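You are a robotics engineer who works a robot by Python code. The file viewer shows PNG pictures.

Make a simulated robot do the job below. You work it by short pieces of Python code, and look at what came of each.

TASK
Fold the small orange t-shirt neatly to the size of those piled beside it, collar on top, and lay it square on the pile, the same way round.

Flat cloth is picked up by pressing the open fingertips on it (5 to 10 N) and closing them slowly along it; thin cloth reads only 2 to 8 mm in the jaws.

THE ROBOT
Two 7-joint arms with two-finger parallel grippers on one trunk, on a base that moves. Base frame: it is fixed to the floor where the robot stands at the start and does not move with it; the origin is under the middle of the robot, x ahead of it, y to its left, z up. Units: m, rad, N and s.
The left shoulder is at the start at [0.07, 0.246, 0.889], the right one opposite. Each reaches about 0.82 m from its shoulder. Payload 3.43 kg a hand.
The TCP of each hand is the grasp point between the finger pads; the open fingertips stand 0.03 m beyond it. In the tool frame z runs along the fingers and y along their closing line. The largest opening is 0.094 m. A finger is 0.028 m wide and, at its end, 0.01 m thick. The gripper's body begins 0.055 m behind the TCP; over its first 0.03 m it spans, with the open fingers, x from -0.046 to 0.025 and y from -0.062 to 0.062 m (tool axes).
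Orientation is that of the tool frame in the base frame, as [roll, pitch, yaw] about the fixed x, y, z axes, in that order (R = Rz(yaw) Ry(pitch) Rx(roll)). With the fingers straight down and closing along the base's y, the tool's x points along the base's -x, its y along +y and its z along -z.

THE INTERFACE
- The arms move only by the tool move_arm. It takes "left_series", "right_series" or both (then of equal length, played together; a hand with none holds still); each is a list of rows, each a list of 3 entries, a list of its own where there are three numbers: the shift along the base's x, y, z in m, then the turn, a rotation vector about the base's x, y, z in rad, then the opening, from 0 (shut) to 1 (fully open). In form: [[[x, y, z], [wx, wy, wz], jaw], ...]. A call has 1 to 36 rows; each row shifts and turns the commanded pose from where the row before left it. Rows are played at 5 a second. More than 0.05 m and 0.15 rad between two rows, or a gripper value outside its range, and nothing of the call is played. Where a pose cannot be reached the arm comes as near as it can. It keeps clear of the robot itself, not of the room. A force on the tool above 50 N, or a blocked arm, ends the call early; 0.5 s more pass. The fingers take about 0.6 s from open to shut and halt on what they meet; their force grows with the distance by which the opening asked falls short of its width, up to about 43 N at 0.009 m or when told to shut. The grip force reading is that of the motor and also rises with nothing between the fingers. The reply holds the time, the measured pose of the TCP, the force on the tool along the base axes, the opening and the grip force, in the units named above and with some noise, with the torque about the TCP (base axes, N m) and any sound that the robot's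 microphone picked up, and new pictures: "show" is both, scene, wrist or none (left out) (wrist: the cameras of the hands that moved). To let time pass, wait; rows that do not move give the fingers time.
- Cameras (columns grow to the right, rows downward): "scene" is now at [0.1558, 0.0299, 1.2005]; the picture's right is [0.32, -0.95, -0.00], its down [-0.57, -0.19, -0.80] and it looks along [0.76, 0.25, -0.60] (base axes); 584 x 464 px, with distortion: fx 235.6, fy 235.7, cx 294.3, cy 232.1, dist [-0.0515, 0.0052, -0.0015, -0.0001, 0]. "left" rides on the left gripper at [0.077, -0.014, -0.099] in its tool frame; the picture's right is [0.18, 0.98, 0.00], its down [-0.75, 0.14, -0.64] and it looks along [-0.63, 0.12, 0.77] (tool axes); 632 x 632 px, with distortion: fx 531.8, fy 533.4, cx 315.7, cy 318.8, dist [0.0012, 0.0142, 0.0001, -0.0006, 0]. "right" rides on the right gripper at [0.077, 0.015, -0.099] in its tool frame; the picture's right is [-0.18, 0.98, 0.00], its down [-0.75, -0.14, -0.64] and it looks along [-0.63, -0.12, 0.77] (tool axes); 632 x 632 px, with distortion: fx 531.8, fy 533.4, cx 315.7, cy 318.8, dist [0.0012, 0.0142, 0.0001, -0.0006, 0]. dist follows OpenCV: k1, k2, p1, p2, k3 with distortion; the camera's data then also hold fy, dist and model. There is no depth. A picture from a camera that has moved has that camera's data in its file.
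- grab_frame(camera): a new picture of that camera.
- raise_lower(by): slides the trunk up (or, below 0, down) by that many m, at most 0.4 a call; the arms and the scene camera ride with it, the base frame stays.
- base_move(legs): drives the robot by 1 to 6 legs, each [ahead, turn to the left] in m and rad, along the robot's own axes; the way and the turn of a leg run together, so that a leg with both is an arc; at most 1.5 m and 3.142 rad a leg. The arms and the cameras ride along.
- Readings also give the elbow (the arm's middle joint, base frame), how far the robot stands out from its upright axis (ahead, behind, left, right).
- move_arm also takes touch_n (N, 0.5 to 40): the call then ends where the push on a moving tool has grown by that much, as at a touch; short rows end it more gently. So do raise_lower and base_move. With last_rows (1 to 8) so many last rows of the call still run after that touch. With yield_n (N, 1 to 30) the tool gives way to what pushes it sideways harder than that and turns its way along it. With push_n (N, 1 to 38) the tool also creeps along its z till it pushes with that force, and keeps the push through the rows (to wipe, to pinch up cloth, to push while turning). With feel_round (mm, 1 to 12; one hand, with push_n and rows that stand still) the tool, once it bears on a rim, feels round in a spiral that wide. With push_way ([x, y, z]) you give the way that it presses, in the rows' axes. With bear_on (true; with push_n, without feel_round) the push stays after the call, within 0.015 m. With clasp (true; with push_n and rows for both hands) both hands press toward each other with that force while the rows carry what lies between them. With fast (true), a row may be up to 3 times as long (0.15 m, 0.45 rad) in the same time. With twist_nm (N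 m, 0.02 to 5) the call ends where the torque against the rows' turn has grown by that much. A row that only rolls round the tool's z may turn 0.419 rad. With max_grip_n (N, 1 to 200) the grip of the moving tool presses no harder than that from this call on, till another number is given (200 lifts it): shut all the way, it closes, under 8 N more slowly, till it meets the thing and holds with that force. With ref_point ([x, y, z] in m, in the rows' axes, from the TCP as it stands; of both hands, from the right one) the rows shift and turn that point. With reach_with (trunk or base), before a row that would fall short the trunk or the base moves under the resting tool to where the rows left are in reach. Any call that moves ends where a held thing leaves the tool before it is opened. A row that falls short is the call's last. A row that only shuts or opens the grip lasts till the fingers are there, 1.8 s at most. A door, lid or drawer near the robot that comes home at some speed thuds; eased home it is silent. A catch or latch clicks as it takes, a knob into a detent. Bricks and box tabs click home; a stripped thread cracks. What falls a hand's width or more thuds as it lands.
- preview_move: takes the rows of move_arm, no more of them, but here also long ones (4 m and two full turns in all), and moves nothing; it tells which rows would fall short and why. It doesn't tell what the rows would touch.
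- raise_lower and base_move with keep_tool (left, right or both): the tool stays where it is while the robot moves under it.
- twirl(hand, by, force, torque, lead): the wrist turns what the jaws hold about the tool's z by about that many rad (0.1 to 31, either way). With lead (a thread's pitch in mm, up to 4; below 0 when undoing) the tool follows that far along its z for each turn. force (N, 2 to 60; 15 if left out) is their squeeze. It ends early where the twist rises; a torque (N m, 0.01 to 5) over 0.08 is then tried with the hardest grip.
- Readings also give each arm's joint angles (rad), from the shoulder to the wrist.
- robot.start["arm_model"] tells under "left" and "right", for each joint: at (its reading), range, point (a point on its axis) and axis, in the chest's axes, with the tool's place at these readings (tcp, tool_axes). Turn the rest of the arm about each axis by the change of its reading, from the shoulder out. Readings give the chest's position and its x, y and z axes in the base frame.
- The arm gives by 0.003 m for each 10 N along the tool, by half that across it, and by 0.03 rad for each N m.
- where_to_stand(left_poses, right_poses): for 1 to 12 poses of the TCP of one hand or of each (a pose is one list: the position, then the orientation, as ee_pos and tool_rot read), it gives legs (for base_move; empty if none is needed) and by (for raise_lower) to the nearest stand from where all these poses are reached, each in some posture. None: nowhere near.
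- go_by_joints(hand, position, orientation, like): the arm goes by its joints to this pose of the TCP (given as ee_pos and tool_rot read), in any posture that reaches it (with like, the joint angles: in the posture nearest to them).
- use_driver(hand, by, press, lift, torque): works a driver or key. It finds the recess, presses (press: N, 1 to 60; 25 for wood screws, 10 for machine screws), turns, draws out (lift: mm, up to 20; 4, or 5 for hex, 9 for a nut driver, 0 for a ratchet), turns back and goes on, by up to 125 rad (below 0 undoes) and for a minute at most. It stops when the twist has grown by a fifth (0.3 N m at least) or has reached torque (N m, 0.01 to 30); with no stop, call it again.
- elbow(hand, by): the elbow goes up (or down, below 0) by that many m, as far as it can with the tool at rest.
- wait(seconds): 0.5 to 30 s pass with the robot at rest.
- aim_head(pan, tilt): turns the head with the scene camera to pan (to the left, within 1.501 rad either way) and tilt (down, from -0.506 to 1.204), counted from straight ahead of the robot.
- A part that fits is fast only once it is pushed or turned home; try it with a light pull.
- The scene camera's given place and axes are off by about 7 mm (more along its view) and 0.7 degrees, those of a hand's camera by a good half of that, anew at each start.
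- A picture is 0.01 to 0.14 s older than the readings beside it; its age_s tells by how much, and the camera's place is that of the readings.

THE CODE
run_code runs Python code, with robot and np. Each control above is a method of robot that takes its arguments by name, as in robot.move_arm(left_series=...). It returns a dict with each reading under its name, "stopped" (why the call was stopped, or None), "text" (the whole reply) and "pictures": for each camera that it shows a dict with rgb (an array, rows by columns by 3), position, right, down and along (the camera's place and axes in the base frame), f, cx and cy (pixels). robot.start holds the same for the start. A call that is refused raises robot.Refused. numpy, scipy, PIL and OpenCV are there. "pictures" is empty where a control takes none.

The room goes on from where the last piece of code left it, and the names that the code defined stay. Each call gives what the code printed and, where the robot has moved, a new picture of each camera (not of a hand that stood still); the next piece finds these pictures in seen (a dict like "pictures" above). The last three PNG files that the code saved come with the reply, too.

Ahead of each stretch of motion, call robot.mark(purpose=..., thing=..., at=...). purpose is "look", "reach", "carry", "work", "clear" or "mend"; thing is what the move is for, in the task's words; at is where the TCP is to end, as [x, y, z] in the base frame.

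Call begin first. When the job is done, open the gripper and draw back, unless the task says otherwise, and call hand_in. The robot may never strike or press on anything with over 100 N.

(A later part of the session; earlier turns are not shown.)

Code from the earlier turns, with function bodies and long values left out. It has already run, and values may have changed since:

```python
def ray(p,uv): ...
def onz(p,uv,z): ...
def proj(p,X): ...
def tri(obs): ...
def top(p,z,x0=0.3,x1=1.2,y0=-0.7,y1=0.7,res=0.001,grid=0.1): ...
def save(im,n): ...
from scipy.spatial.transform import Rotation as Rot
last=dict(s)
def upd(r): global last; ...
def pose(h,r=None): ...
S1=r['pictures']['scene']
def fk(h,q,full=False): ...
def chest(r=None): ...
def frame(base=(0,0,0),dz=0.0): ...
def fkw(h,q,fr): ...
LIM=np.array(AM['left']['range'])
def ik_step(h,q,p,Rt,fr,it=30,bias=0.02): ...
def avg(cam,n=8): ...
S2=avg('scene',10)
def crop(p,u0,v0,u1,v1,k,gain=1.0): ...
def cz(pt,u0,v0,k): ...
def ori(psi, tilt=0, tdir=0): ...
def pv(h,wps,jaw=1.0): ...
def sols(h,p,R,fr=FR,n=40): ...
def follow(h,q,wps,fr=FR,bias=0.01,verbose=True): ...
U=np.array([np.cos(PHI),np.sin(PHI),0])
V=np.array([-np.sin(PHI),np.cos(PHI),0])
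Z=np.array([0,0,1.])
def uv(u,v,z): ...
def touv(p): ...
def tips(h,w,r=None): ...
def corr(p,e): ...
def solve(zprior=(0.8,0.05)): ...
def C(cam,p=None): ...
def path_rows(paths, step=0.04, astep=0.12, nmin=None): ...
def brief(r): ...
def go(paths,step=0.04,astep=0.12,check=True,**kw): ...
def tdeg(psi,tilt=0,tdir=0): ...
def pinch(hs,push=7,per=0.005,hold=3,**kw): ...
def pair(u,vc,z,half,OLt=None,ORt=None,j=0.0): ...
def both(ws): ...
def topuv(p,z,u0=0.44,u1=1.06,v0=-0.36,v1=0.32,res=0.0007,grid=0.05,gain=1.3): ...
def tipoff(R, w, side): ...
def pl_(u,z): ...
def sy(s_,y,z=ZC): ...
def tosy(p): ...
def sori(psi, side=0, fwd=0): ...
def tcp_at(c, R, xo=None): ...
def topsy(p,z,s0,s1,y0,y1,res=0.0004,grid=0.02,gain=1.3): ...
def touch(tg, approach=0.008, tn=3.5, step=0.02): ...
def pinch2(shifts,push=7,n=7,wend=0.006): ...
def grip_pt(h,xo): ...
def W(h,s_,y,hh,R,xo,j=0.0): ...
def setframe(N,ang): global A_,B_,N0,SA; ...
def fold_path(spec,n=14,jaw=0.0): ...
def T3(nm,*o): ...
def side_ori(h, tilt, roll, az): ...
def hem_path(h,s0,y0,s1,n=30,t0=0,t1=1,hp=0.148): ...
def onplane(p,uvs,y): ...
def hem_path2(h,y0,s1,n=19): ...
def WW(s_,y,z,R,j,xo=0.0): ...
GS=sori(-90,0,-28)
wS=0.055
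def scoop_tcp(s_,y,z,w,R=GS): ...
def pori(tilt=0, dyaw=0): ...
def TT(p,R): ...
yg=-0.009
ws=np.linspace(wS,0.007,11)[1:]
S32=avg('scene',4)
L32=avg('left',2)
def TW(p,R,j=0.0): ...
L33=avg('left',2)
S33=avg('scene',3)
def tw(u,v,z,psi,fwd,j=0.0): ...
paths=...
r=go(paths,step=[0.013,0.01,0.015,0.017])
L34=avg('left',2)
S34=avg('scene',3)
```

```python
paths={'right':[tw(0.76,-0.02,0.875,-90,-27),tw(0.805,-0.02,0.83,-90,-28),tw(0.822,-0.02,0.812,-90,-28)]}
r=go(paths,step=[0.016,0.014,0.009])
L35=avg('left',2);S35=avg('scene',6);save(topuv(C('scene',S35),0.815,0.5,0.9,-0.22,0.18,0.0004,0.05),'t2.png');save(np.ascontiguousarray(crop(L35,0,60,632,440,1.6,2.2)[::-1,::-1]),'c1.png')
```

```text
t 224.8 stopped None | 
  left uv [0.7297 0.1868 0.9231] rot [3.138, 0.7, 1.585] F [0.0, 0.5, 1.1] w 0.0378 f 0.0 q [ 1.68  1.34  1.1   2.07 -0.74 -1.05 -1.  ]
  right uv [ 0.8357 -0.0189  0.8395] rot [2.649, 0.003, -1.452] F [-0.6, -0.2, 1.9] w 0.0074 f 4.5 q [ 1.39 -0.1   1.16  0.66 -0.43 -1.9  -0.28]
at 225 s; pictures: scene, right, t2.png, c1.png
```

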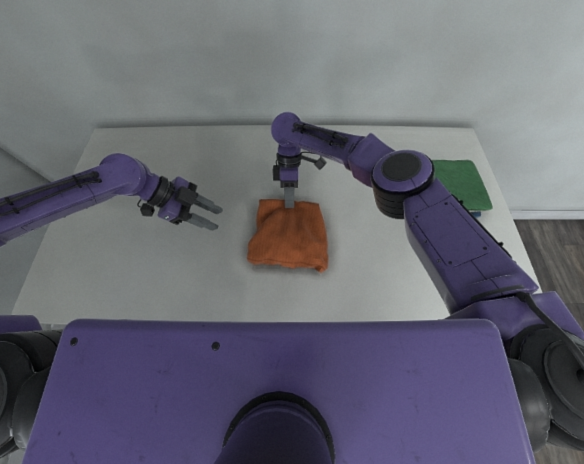

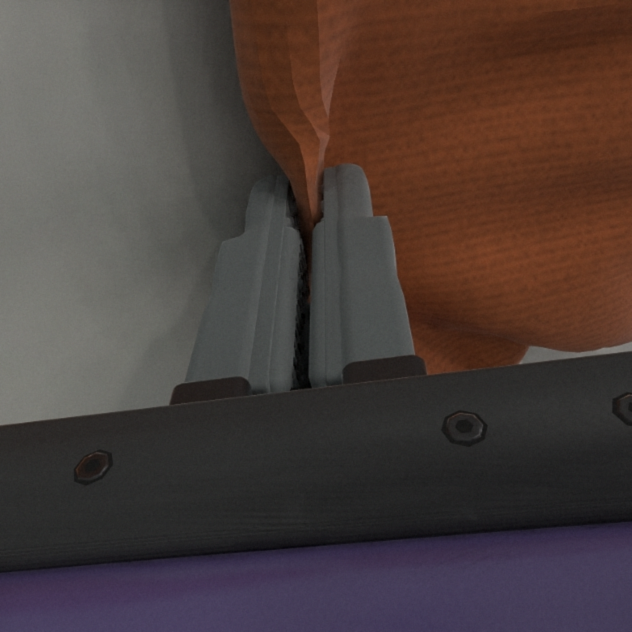

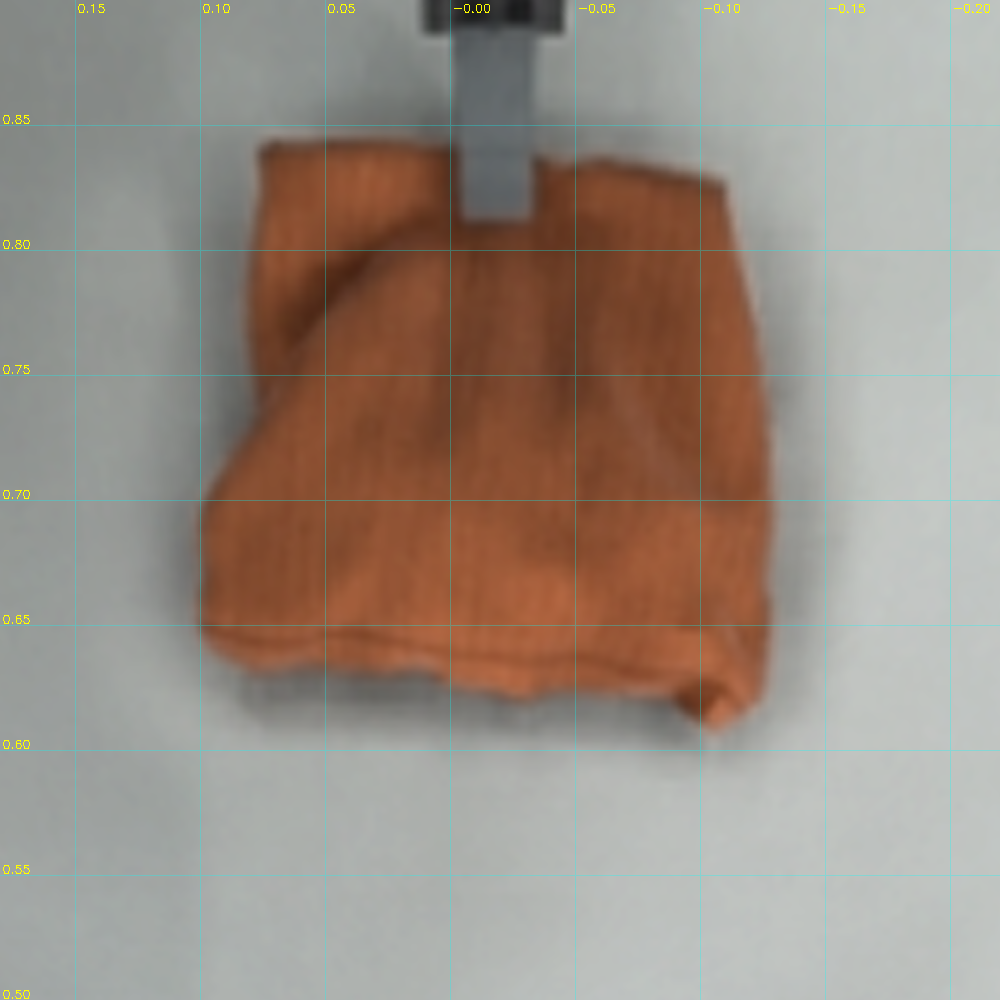

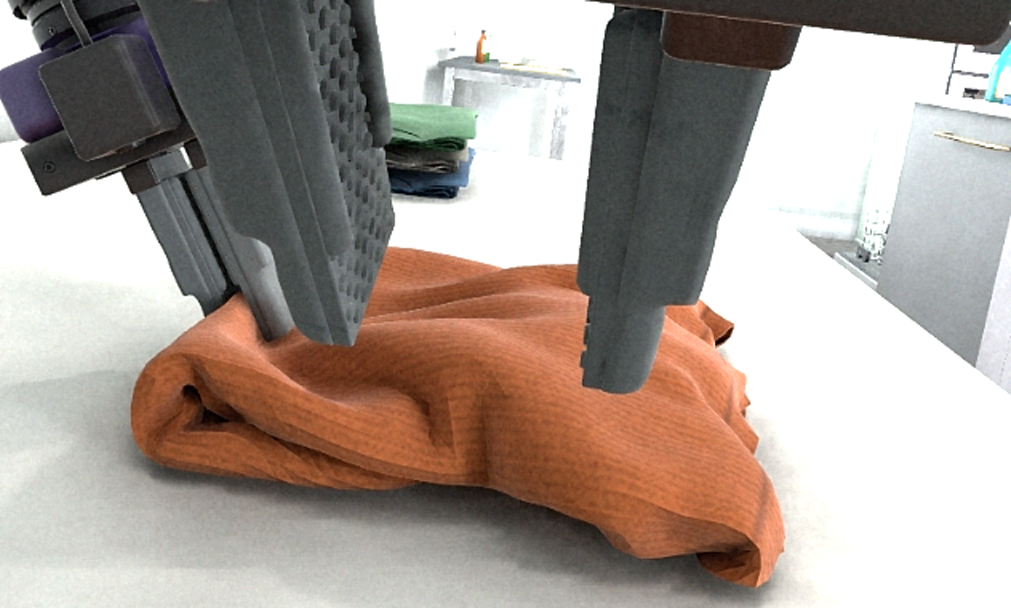

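```python
print('leg',touv(onz(C('scene',S1),[(421,381)],0.0)),touv(onz(C('scene',S2),[(393,347)],0.0)))
def gori(h,yaw,tilt,lean):
    # yaw: direction (deg, table frame) from the free end to the fold; tilt>0: fingers point to the free end; lean>0: fingers point inward
    sg=1 if h=='left' else -1
    a=np.radians(yaw);Ad=np.cos(a)*U+np.sin(a)*V;Bd=np.cross(Z,Ad)
    return Rot.from_rotvec(np.radians(tilt)*Bd)*Rot.from_rotvec(-sg*np.radians(lean)*Ad)*tdeg(yaw+90*sg)
print(gori('left',0,25,20).apply([0,0,1])@np.stack([U,V,Z],1))
LEAN={'left':22,'right':0};HS=0.066
def gpair(c,yaw,tilt,hs=None,j=0.0):
    hs=hs or HS;a=np.radians(yaw);Bd=-np.sin(a)*U+np.cos(a)*V;o={}
    for h,sg in(('left',1),('right',-1)):
        R=gori(h,yaw,tilt,LEAN[h]);o[h]=(TT(c+sg*hs*Bd,R),R,j)
    return o
def stand(u,v,hd): p=uv(u,v,0);return (p[0],p[1],np.radians(hd+6.7))
def evalstand(u,v,hd,tilt_end,dz=0.3,verbose=False):
    fr=frame(stand(u,v,hd),dz);res=[]
    seq=[gpair(uv(u+0.45*np.cos(np.radians(hd)),v+0.45*np.sin(np.radians(hd)),1.1),hd,0),gpair(uv(0.83,-0.36,1.11),60,0),gpair(uv(0.868,-0.375,1.11),92.3,0),gpair(uv(0.874,-0.5,1.0),92.3,-tilt_end/2),gpair(uv(0.879,-0.63,0.875),92.3,-tilt_end)]
    for h in('left','right'):
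        q=np.array([2.2,0.56,1.24,1.84,-0.5,-1.8,0.15]);row=[]
        for k,g in enumerate(seq):
            q=follow(h,q,[(str(k),g[h][0],g[h][1])],fr,verbose=verbose)
            t,Rm,_,_=fkw(h,q,fr);row.append((round(float(np.linalg.norm(t-g[h][0])),3),round(float(min((q-LIM[:,0]).min(),(LIM[:,1]-q).min())),2)))
        res.append(row[2:])
    return res
for u,v,hd in [(0.38,-0.33,-15),(0.38,-0.33,-22),(0.38,-0.33,-30),(0.40,-0.28,-25),(0.40,-0.28,-35),(0.40,-0.36,-15)]:
    for te in (0,20):
        print(u,v,hd,te,evalstand(u,v,hd,te))
```

```text
leg [[ 0.4974 -0.7075  0.    ]] [[ 0.4946 -0.7066  0.    ]]
[-0.3971 -0.342  -0.8517]
0.38 -0.33 -15 0 [[(0.0, 0.34), (0.0, 0.34), (0.034, 0.02)], [(0.0, 0.22), (0.0, 0.61), (0.0, 0.84)]]
0.38 -0.33 -15 20 [[(0.0, 0.34), (0.0, 0.22), (0.124, 0.02)], [(0.0, 0.22), (0.0, 0.69), (0.0, 0.6)]]
0.38 -0.33 -22 0 [[(0.0, 0.26), (0.0, 0.51), (0.0, 0.06)], [(0.054, 0.02), (0.0, 0.38), (0.0, 0.58)]]
0.38 -0.33 -22 20 [[(0.0, 0.26), (0.0, 0.39), (0.081, 0.02)], [(0.054, 0.02), (0.0, 0.45), (0.0, 0.48)]]
0.38 -0.33 -30 0 [[(0.0, 0.14), (0.0, 0.43), (0.0, 0.29)], [(0.155, 0.02), (0.0, 0.04), (0.0, 0.19)]]
0.38 -0.33 -30 20 [[(0.0, 0.14), (0.0, 0.49), (0.0, 0.03)], [(0.155, 0.02), (0.0, 0.13), (0.011, 0.02)]]
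0.4 -0.28 -25 0 [[(0.0, 0.28), (0.0, 0.37), (0.022, 0.02)], [(0.0, 0.1), (0.0, 0.46), (0.0, 0.62)]]
0.4 -0.28 -25 20 [[(0.0, 0.28), (0.0, 0.26), (0.099, 0.02)], [(0.0, 0.1), (0.0, 0.52), (0.0, 0.41)]]
0.4 -0.28 -35 0 [[(0.0, 0.18), (0.0, 0.4), (0.0, 0.21)], [(0.077, 0.02), (0.0, 0.07), (0.002, 0.05)]]
0.4 -0.28 -35 20 [[(0.0, 0.18), (0.0, 0.48), (0.026, 0.02)], [(0.077, 0.02), (0.0, 0.13), (0.025, 0.25)]]
0.4 -0.36 -15 0 [[(0.0, 0.24), (0.0, 0.43), (0.012, 0.02)], [(0.0, 0.19), (0.0, 0.6), (0.0, 0.86)]]
0.4 -0.36 -15 20 [[(0.0, 0.24), (0.0, 0.31), (0.096, 0.02)], [(0.0, 0.19), (0.0, 0.68), (0.0, 0.71)]]
at 225 s; pictures: none, as the robot has not moved
```

```python
YW=-4.5
GL,GR=gori('left',YW,26,22),gori('right',YW,26,0)
Ad=np.cos(np.radians(YW))*U+np.sin(np.radians(YW))*V
def sc(R,p,w): return p-tipoff(R,w,Ad)
wS=0.058;jS=wS/0.094
nl,nr=uv(0.843,0.047,0),uv(0.832,-0.082,0)
p,R=pose('right')
paths={'left':[WW(0.18,0.2,0.9,side_ori('left',38,0,0),0.45),(sc(GL,nl+0.06*V+0.885*Z,wS),gori('left',YW,14,30),0.55),(sc(GL,nl+0.012*Ad+0.03*V+0.865*Z,wS),GL,jS),(sc(GL,nl+0.012*Ad+0.85*Z,wS),GL,jS)],
       'right':[(sc(R,uv(0.826,-0.02,0.813),0.03),R,0.03/0.094),(sc(GR,uv(0.836,-0.025,0.84),0.05),GR,0.05/0.094),(sc(GR,nr+0.012*Ad+0.015*V+0.852*Z,wS),GR,jS),(sc(GR,nr+0.012*Ad+0.845*Z,wS),GR,jS)]}
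robot.mark(purpose='mend',thing='orange t-shirt',at=list(paths['right'][-1][0]))
r=go(paths,step=[0.012,0.025,0.018,0.015])
L36=avg('left',2);R36=avg('right',2);S36=avg('scene',6);save(topuv(C('scene',S36),0.815,0.5,0.9,-0.22,0.18,0.0004,0.05),'t2.png')
save(np.hstack([topuv(C('left',L36),0.815,0.72,0.92,-0.06,0.12,0.0004,0.02,2.2),topuv(C('right',R36),0.815,0.72,0.92,-0.14,0.04,0.0004,0.02)]),'t1.png')
```

```text
t 228.4 stopped None | 
  left uv [0.8416 0.0578 0.8872] rot [-2.658, 0.337, 1.782] F [-0.1, 1.1, 1.3] w 0.0578 f 0.1 q [ 1.6   0.37  1.07  1.16 -0.29 -1.55 -0.58]
  right uv [ 0.8314 -0.0817  0.885 ] rot [2.691, -0.003, -1.531] F [0.0, 0.7, 1.2] w 0.0586 f 0.1 q [ 1.55  0.22  1.17  1.11 -0.48 -1.8  -0.16]
at 228 s; pictures: scene, right, left, t2.png, t1.png
```

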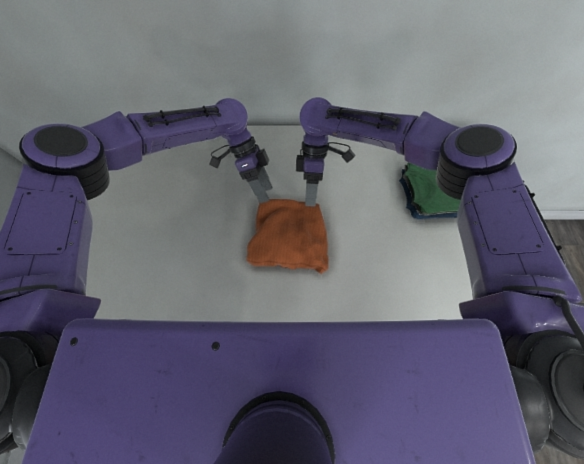

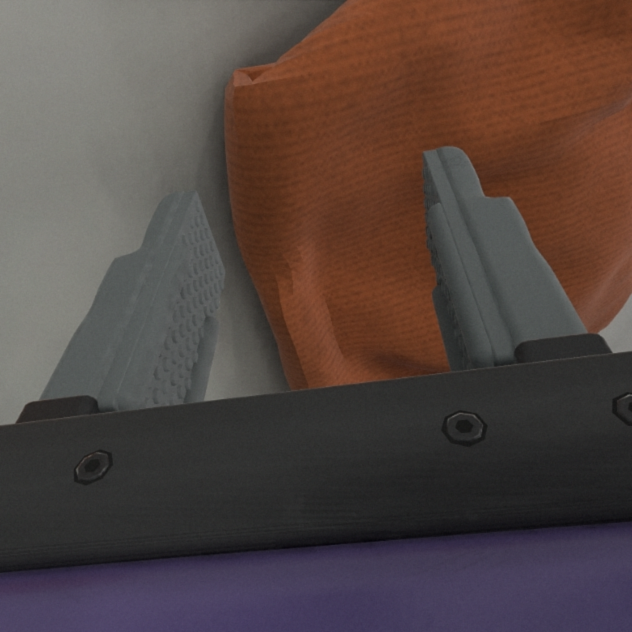

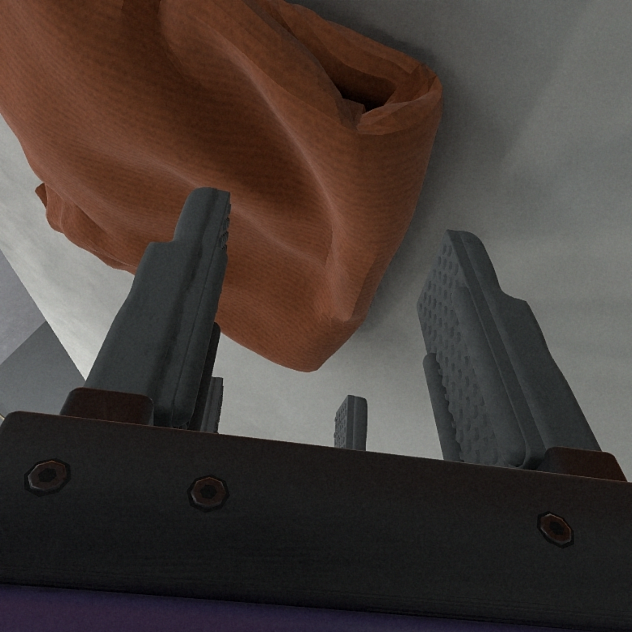

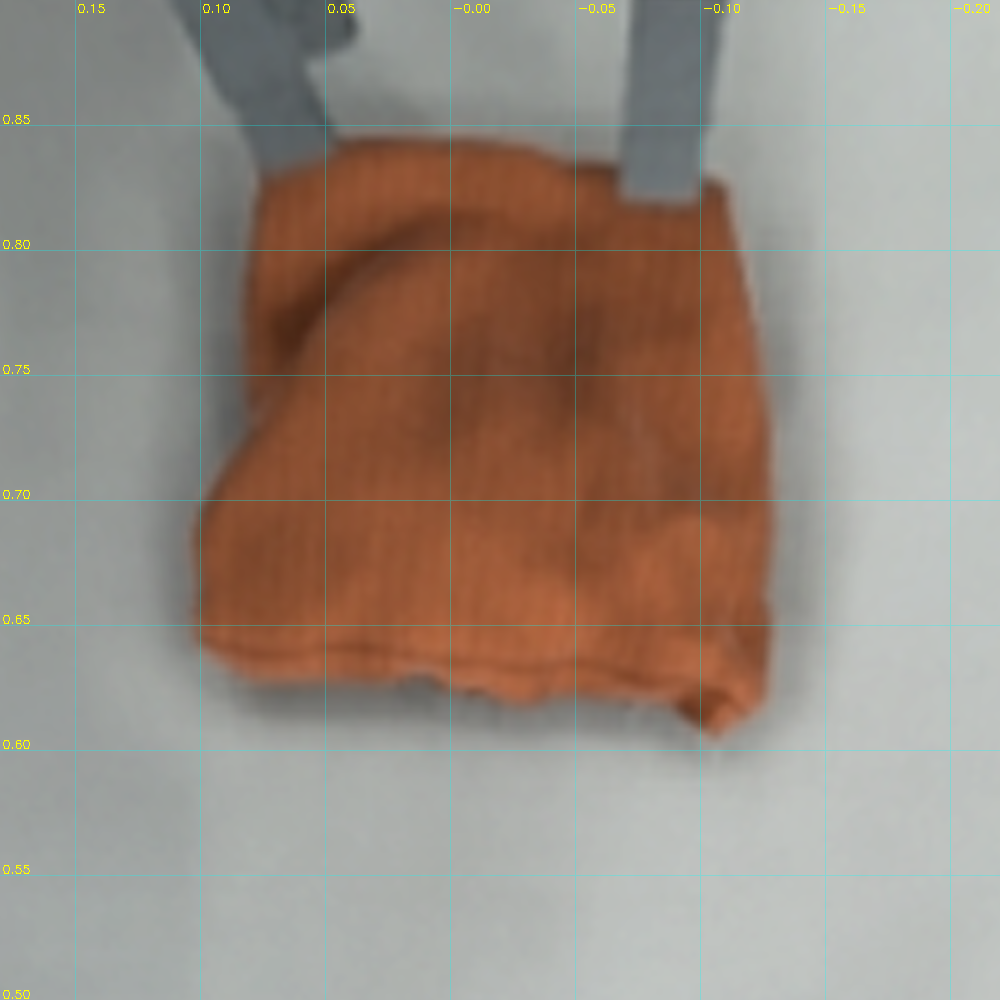

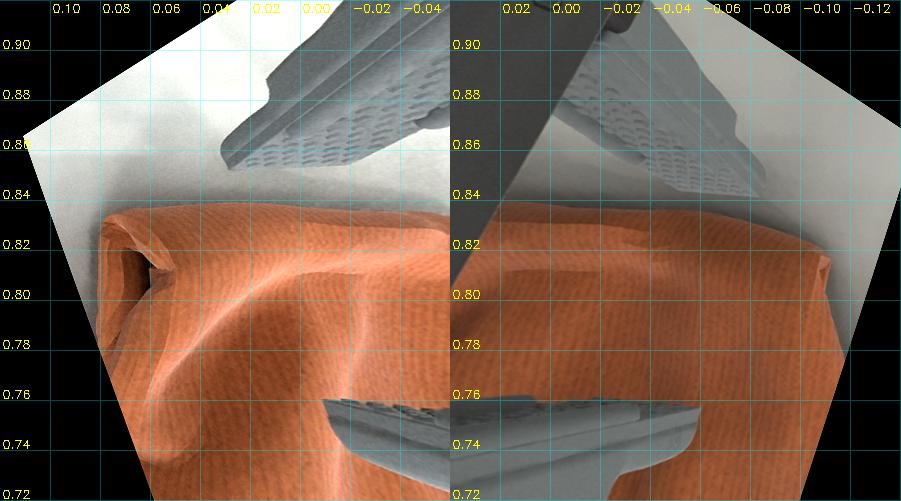

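```python
nl,nr=uv(0.835,0.051,0.8118),uv(0.826,-0.085,0.8068)
robot.mark(purpose='reach',thing='orange t-shirt',at=list(sc(GR,nr,0.0)))
go({'left':[(sc(GL,nl+0.012*Ad+0.013*Z,wS),GL,jS),(sc(GL,nl+0.009*Ad+0.0004*Z,wS),GL,jS),(sc(GL,nl,wS),GL,jS)],
    'right':[(sc(GR,nr+0.012*Ad+0.013*Z,wS),GR,jS),(sc(GR,nr+0.009*Ad+0.0004*Z,wS),GR,jS),(sc(GR,nr,wS),GR,jS)]},step=[0.013,0.005,0.004])
ws=np.linspace(wS,0.017,9)[1:]
paths={h:[(sc(G,n_-0.005*Ad*(k+1)/8,w_),G,w_/0.094) for k,w_ in enumerate(ws)]+[(sc(G,n_-0.005*Ad,0.007),G,0.0)] for h,G,n_ in(('left',GL,nl),('right',GR,nr))}
r=go(paths,step=0.02)
r=upd(robot.wait(seconds=0.5));brief(r)
```

```text
t 230.8 stopped None | 
  left uv [0.8227 0.0638 0.8501] rot [-2.656, 0.346, 1.782] F [0.9, 1.0, 0.8] w 0.0578 f 0.1 q [ 1.55  0.4   1.04  1.22 -0.35 -1.44 -0.64]
  right uv [ 0.8133 -0.0842  0.846 ] rot [2.691, -0.003, -1.531] F [1.7, 0.2, 1.1] w 0.0576 f 0.2 q [ 1.49  0.25  1.16  1.16 -0.57 -1.7  -0.18]
t 233.7 stopped None | 
  left uv [0.839  0.0616 0.8414] rot [-2.649, 0.342, 1.792] F [-1.6, 0.3, 8.1] w 0.008 f 34.3 q [ 1.5   0.33  1.05  1.07 -0.3  -1.5  -0.66]
  right uv [ 0.8297 -0.0851  0.8364] rot [2.684, 0.005, -1.536] F [-0.3, -0.7, 2.9] w 0.0089 f 5.6 q [ 1.45  0.19  1.16  1.01 -0.55 -1.74 -0.24]
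t 234.3 stopped None | 
  left uv [0.8391 0.0616 0.8414] rot [-2.648, 0.344, 1.792] F [-1.6, 0.7, 8.5] w 0.008 f 33.9 q [ 1.5   0.33  1.05  1.07 -0.3  -1.5  -0.66]
  right uv [ 0.8298 -0.085   0.8365] rot [2.684, 0.005, -1.536] F [-0.2, -0.6, 2.8] w 0.0089 f 5.9 q [ 1.45  0.19  1.16  1.02 -0.55 -1.74 -0.24]
at 234 s; pictures: scene, right, left
```

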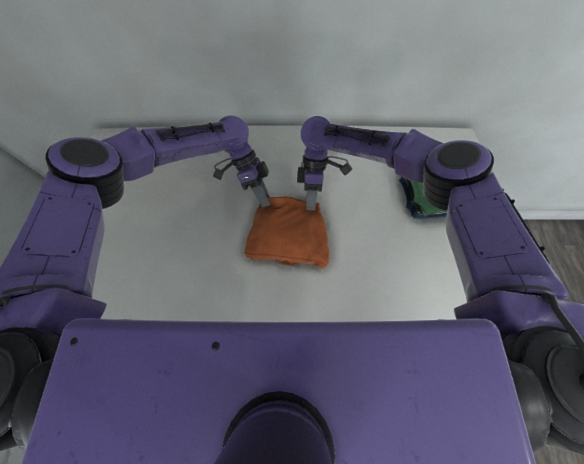

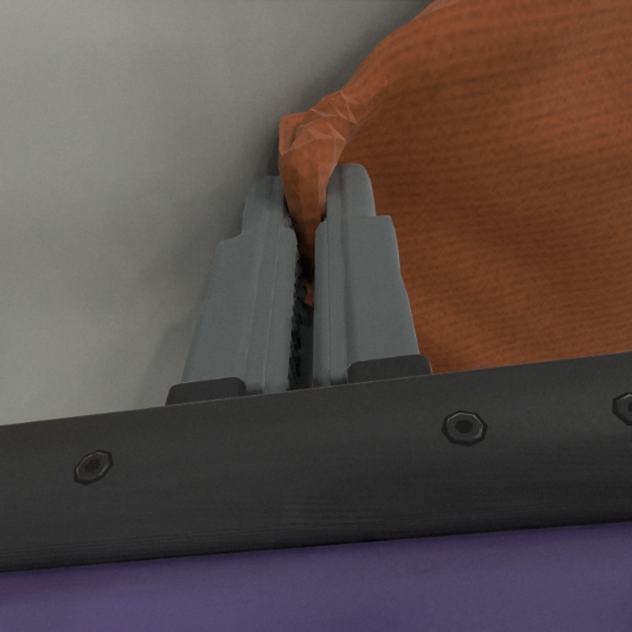

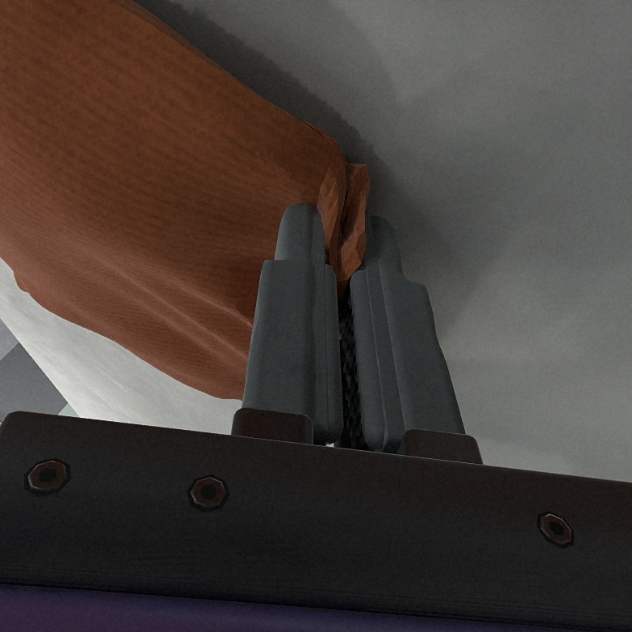

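```python
def tip(h): p,R=pose(h);return p+R.apply([0,0,0.03])
tl,tr=tip('left'),tip('right');print(touv(tl),touv(tr),np.linalg.norm(tl-tr))
c0=(tl+tr)/2;HS=np.linalg.norm((tl-tr)[:2])/2
DZ={'left':(tl[2]-tr[2])/2,'right':-(tl[2]-tr[2])/2}
def gp(u,v,z,yaw,tilt,hs=None,j=0.0,tiltR=None):
    hs=hs or HS;a=np.radians(yaw);Bd=-np.sin(a)*U+np.cos(a)*V;o={}
    for h,sg in(('left',1),('right',-1)):
        R=gori(h,yaw,tiltR if (h=='right' and tiltR is not None) else tilt,LEAN[h]);o[h]=(TT(uv(u,v,z)+sg*hs*Bd+DZ[h]*Z,R),R,j)
    return o
def gpath(l): return {h:[g[h] for g in l] for h in('left','right')}
cu,cv_,cz_=touv(c0)
paths=gpath([gp(cu,cv_,cz_+0.006,YW,26),gp(cu-0.03,cv_,0.87,YW,24,HS+0.001),gp(cu-0.09,cv_,0.97,-3,12,HS+0.002),gp(cu-0.11,cv_,1.05,-1,3,HS+0.002),gp(cu-0.11,cv_,1.10,0,0,HS+0.002)])
robot.mark(purpose='carry',thing='orange t-shirt',at=list(paths['left'][-1][0]))
r=go(paths,step=[0.002,0.015,0.02,0.02,0.014],max_grip_n=30)
S37=avg('scene',3);save(crop(S37,210,130,390,310,5,1.4),'c0.png')
```

```text
[0.8259 0.0513 0.8165] [ 0.8166 -0.0838  0.8096] 0.13554736912145765
t 239.8 stopped None | 
  left uv [0.7115 0.0646 1.1278] rot [3.136, 0.377, 1.689] F [1.1, -0.1, 0.1] w 0.0074 f 31.7 q [ 2.34  0.88  1.14  2.17 -0.55 -1.33 -0.07]
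  right uv [ 0.7125 -0.0862  1.1254] rot [-3.142, 0.002, -1.456] F [0.2, 0.7, -0.6] w 0.0062 f 26.8 q [ 2.2   0.6   1.33  2.02 -0.5  -1.77  0.31]
at 240 s; pictures: scene, right, left, c0.png
```

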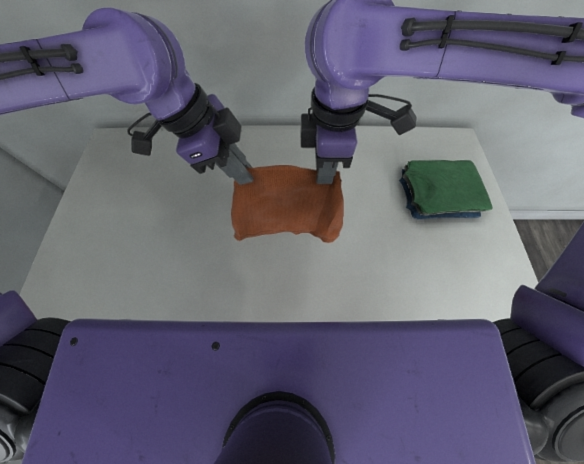

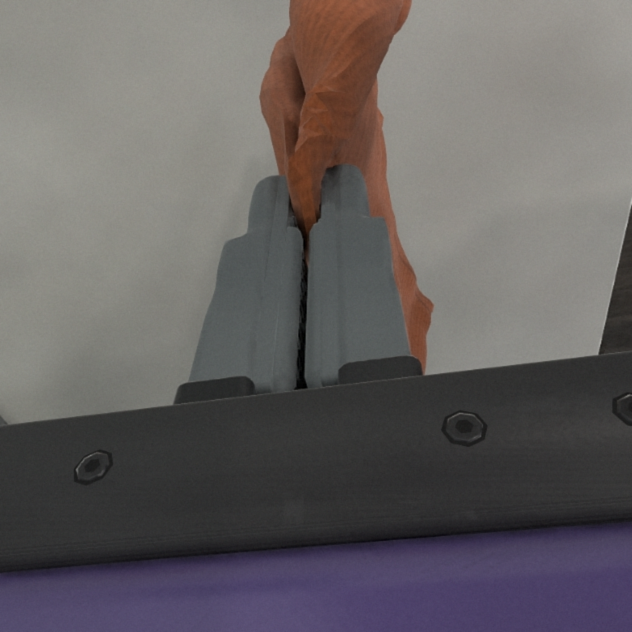

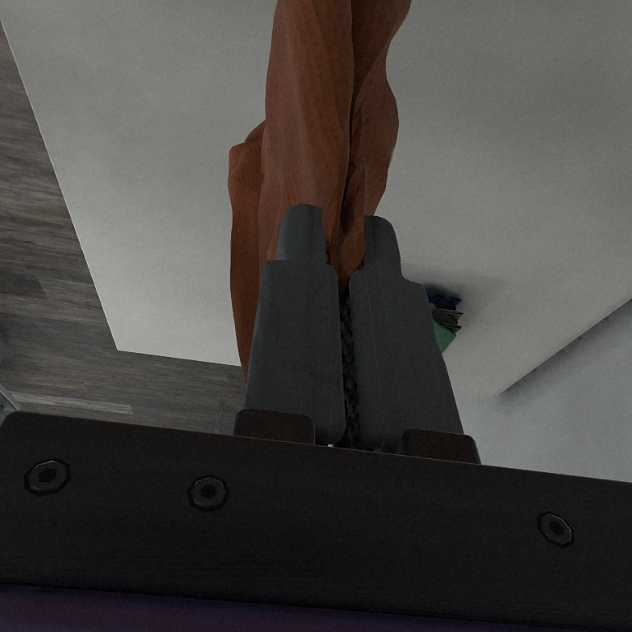

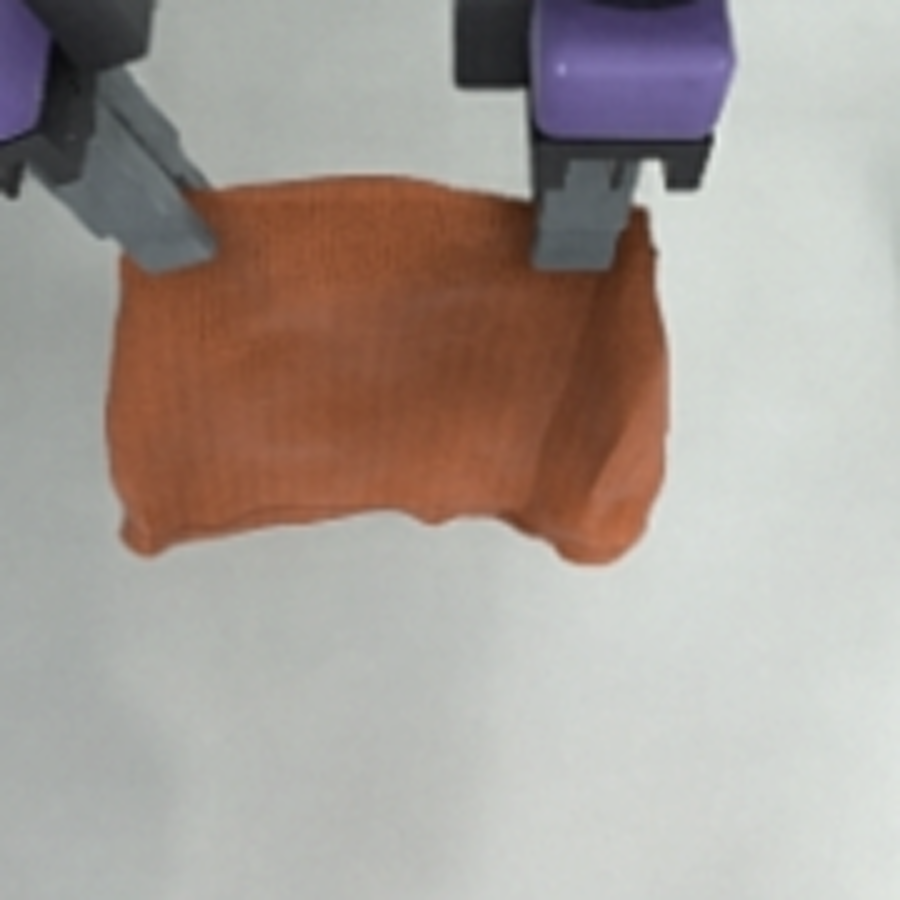

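```python
import inspect
for h in ['left','right']:
    print(h,pose(h))
save(avg('scene',3)['rgb'] if isinstance(avg('scene',1),dict) else avg('scene',3),'sc.png')
```

```text
left (array([0.6991, 0.1472, 1.1278]), Rotation.from_matrix(array([[-0.1096,  0.9928,  0.049 ],
                            [ 0.9233,  0.12  , -0.3649],
                            [-0.3681,  0.0052, -0.9298]])))
right (array([ 0.7177, -0.0025,  1.1254]), Rotation.from_matrix(array([[ 0.1145, -0.9934, -0.0006],
                            [-0.9934, -0.1145,  0.0019],
                            [-0.002 ,  0.0004, -1.    ]])))
at 241 s; pictures: sc.png
```

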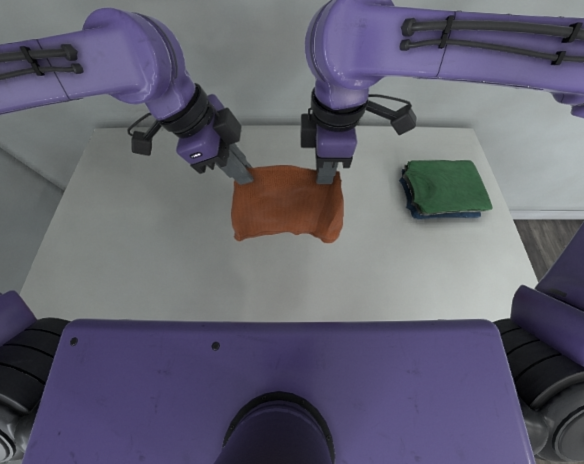

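```python
pl=avg('left',3);pr=avg('right',3);ps=avg('scene',4)
save(pl['rgb'],'l.png');save(pr['rgb'],'r.png');save(crop(ps,200,130,380,270,5),'s.png')
```

```text
at 241 s; pictures: l.png, r.png, s.png
```

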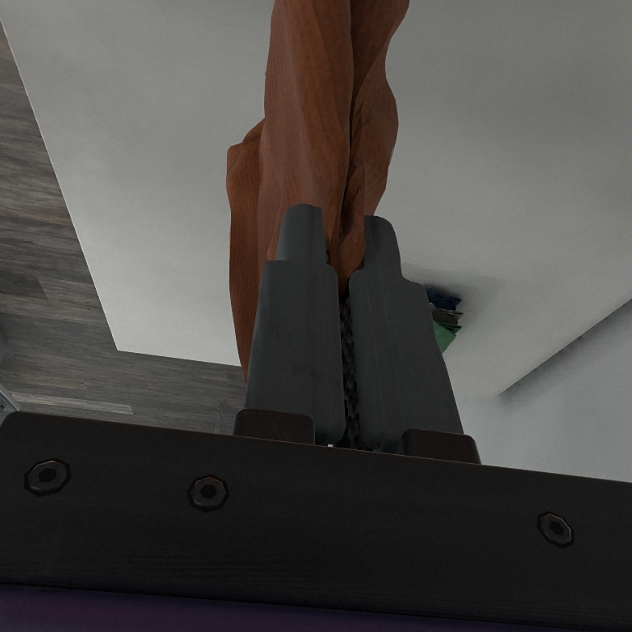

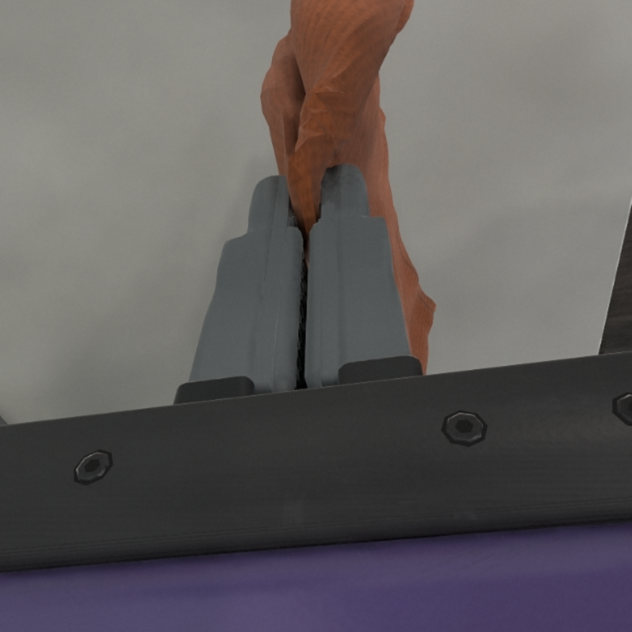

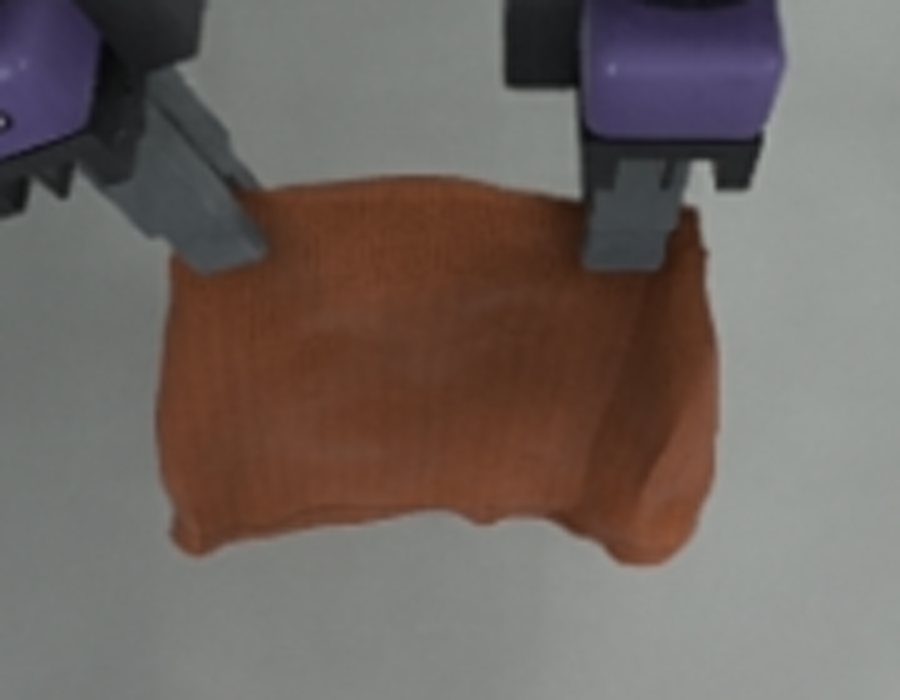

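```python
def lin(a,b,n): return [np.array(a,float)+(np.array(b,float)-np.array(a,float))*i/n for i in range(1,n+1)]
HS2=HS+0.002
g0=(0.711,-0.016,1.10,0)
for h in('left','right'): print(h,touv(gp(*g0,0,HS2)[h][0]),touv(pose(h)[0]))
for g1 in [(0.80,-0.10,1.125,110),(0.82,-0.10,1.125,118),(0.80,-0.05,1.125,118),(0.80,-0.15,1.125,100)]:
    P=gpath([gp(*x,0,HS2) for x in lin(g0,g1,18)])
    rows=path_rows(P,0.04,0.13)
    print(g1,len(rows['left_series']),robot.preview_move(**rows)['text'][:600])
print(last['text'])
```

```text
left [0.711  0.0649 1.1313] [0.7115 0.0646 1.1278]
right [ 0.711  -0.0857  1.1265] [ 0.7125 -0.0862  1.1254]
(0.8, -0.1, 1.125, 110) 18 every row is in reach
(0.82, -0.1, 1.125, 118) 18 every row is in reach
(0.8, -0.05, 1.125, 118) 18 every row is in reach
(0.8, -0.15, 1.125, 100) 18 every row is in reach
clock: 239.8
left_ee_pos: [0.6991, 0.1472, 1.1278]
left_tool_rot: [3.136, 0.377, 1.689]
left_contact_force: [1.1, -0.1, 0.1]
left_ft_torque: [0.02, 0.23, -0.11]
left_grip_width: 0.0074
left_finger_force: 31.7
left_joint angles: [2.342, 0.878, 1.14, 2.173, -0.546, -1.328, -0.072]
left_elbow: [0.501, 0.494, 1.323]
right_ee_pos: [0.7177, -0.0025, 1.1254]
right_tool_rot: [-3.142, 0.002, -1.456]
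right_contact_force: [0.2, 0.7, -0.6]
right_ft_torque: [-0.06, 0.08, -0.05]
right_grip_width: 0.0062
right_finger_force: 26.8
right_joint angles: [2.203, 0.595, 1.326, 2.019, -0.501, -1.772, 0.311]
right_elbow: [0.651, -0.331, 1.334]
left joints allow a turn about the tool's z of: [3.84, -3.84]
right joints allow a turn about the tool's z of: [3.491, -4.189]
trunk travel left (down, up): [-0.769, 0.071]
robot x, y, heading: [0.3281, 0.0229, 0.118]
stands out: [0.44, 0.27, 0.52, 0.45]
chest position: [0.3279, 0.0187, 1.1883]
chest axes: [[0.9934, 0.1145, 0.0001], [-0.1145, 0.9934, 0.0001], [-0.0001, -0.0001, 1.0]]
head pan, tilt: [-0.002, 1.15]
at 241 s; pictures: scene
```

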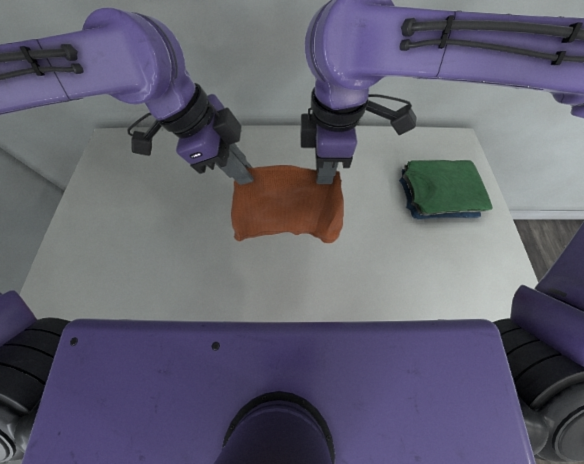

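```python
def segd(a,b,c,d):
    s_=np.linspace(0,1,30)[:,None];A=a+(b-a)*s_;B=c+(d-c)*s_
    return np.min(np.linalg.norm(A[:,None]-B[None],axis=2))
def simpair(seq,fr,q0,verbose=True):
    q=dict(q0);out=[]
    for g in seq:
        o={}
        for h in q:
            q[h]=follow(h,q[h],[('',g[h][0],g[h][1])],fr,verbose=False)
            t,Rm,pts,ax=fkw(h,q[h],fr);o[h]=(t,Rm,np.array(pts),np.linalg.norm(t-g[h][0]),min((q[h]-LIM[:,0]).min(),(LIM[:,1]-q[h]).min()))
        out.append(o)
    return out,q
q0={h:np.array(last[h+'_joint angles']) for h in('left','right')}
frn=frame((0.3281,0.0229,0.118),0.30)
out,q1=simpair([gp(*x,0,HS2) for x in lin(g0,(0.82,-0.10,1.125,118),6)],frn,q0)
o=out[-1]
for h in o: print(h,np.round([touv(p) for p in o[h][2]],3),o[h][3:],q1[h].round(2))
```

```text
left [[ 0.415  0.162  1.188]
 [ 0.415  0.231  1.188]
 [ 0.446  0.202  1.263]
 [ 0.532  0.112  1.426]
 [ 0.587  0.016  1.415]
 [ 0.686 -0.171  1.333]
 [ 0.704 -0.162  1.282]] (np.float64(2.0014830212433605e-16), np.float64(0.06527781599661436)) [ 2.76 -0.34  1.    1.46 -0.16 -1.46  2.14]
right [[ 0.415 -0.192  1.188]
 [ 0.415 -0.262  1.188]
 [ 0.496 -0.29   1.203]
 [ 0.693 -0.328  1.245]
 [ 0.77  -0.255  1.278]
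 [ 0.882 -0.067  1.342]
 [ 0.881 -0.067  1.287]] (np.float64(1.1857187100668868e-16), np.float64(0.5105470003617167)) [ 1.77  0.33  1.76  1.33 -0.58 -2.35 -1.72]
at 241 s; pictures: none, as the robot has not moved
```

```python
g1=(0.735,-0.03,1.115,20)
seq=[gp(*x[:4],x[4],HS2) for x in lin((*g0,0),(*g1,28),6)]
robot.mark(purpose='carry',thing='small orange t-shirt',at=[float(a) for a in seq[-1]['right'][0]])
r=go(gpath(seq),0.04,0.13)
pl=avg('left',3);pr=avg('right',3);ps=avg('scene',4)
save(pl['rgb'],'l.png');save(pr['rgb'],'r.png');save(crop(ps,200,130,380,270,5),'s.png')
```

```text
t 242.4 stopped None | 
  left uv [0.7207 0.0506 1.1431] rot [-2.623, 0.347, 2.225] F [0.5, 1.1, -0.2] w 0.0073 f 30.8 q [ 2.29  0.8   1.08  1.96 -0.13 -1.4   0.14]
  right uv [ 0.7729 -0.0908  1.1386] rot [2.656, 0.0, -1.099] F [0.4, -0.3, 0.2] w 0.0061 f 26.5 q [ 2.11  0.29  1.18  1.4   0.15 -2.37 -0.03]
at 244 s; pictures: scene, right, left, l.png, r.png, s.png
```

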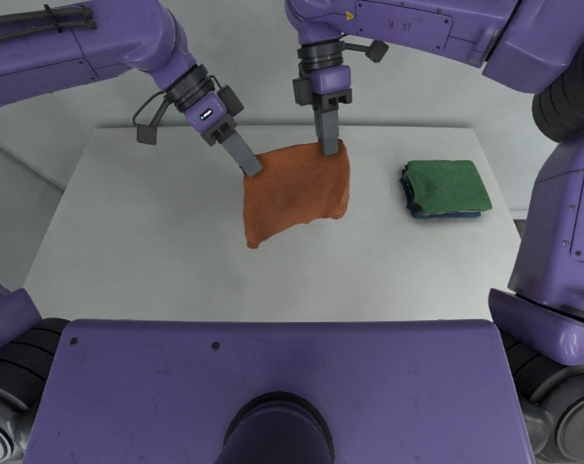

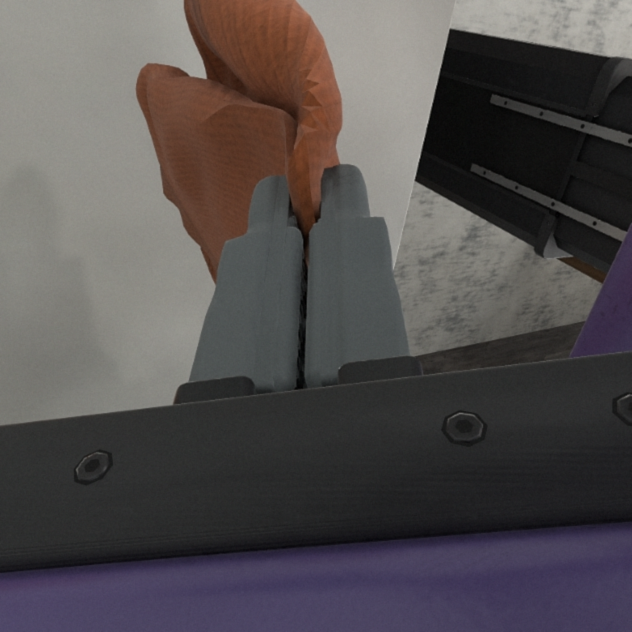

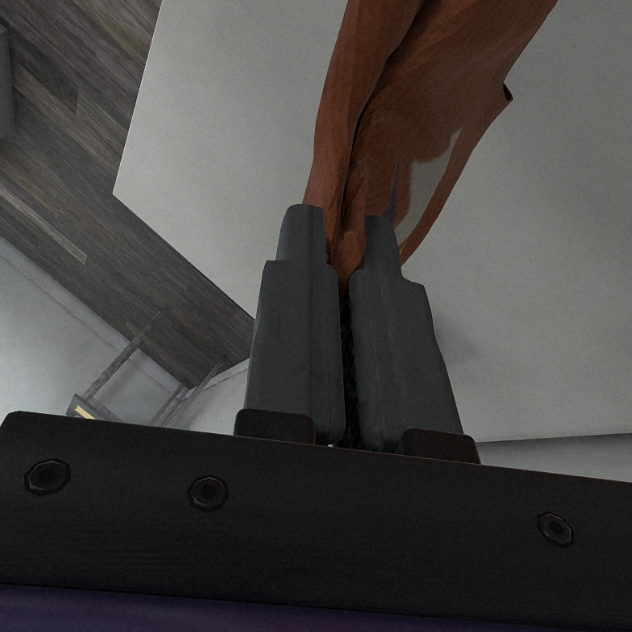

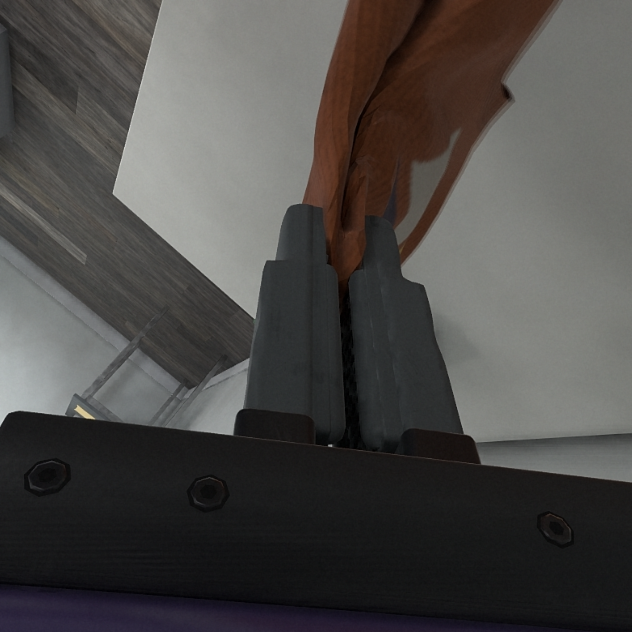

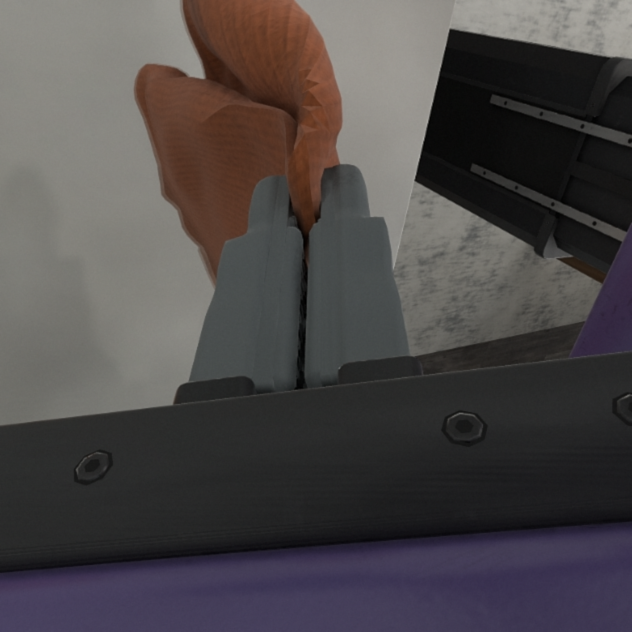

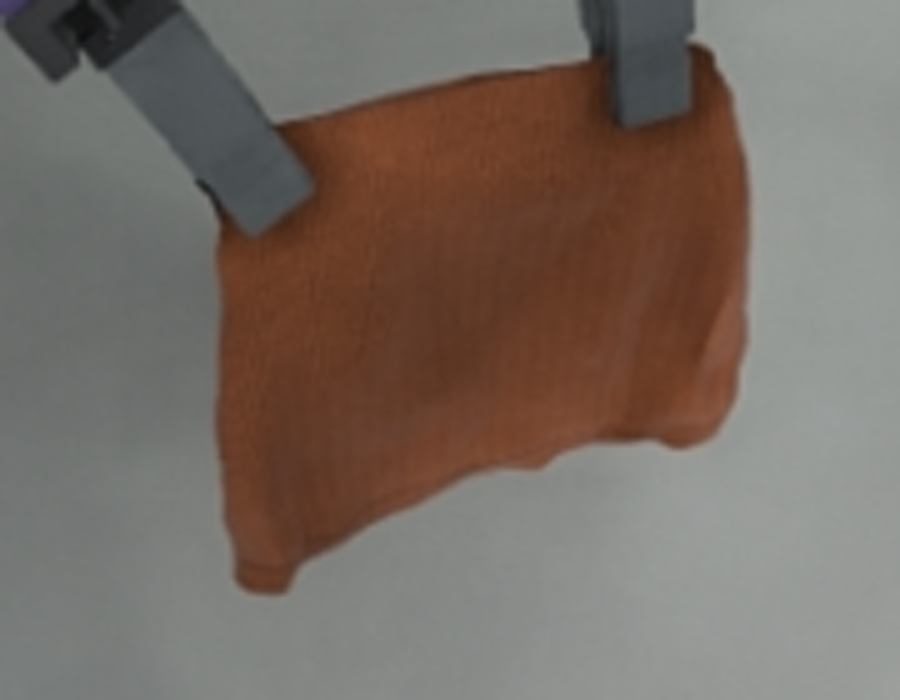

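```python
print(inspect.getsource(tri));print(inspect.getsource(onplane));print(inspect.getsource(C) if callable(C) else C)
pl=avg('left',3);pr=avg('right',3);ps=avg('scene',4)
save(crop(pl,280,0,600,320,3,1.8),'l.png');save(crop(pr,80,0,400,320,3,1.5),'r.png');save(crop(ps,200,130,380,270,5,1.3),'s.png')
```

```text
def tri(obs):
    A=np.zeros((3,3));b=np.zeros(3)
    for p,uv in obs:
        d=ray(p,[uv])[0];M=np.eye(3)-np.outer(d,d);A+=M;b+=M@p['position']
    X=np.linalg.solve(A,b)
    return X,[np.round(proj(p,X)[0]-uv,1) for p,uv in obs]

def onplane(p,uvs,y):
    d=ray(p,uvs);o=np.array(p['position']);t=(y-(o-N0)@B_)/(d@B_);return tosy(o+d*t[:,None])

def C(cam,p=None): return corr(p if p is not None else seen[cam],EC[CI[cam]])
at 244 s; pictures: l.png, r.png, s.png
```

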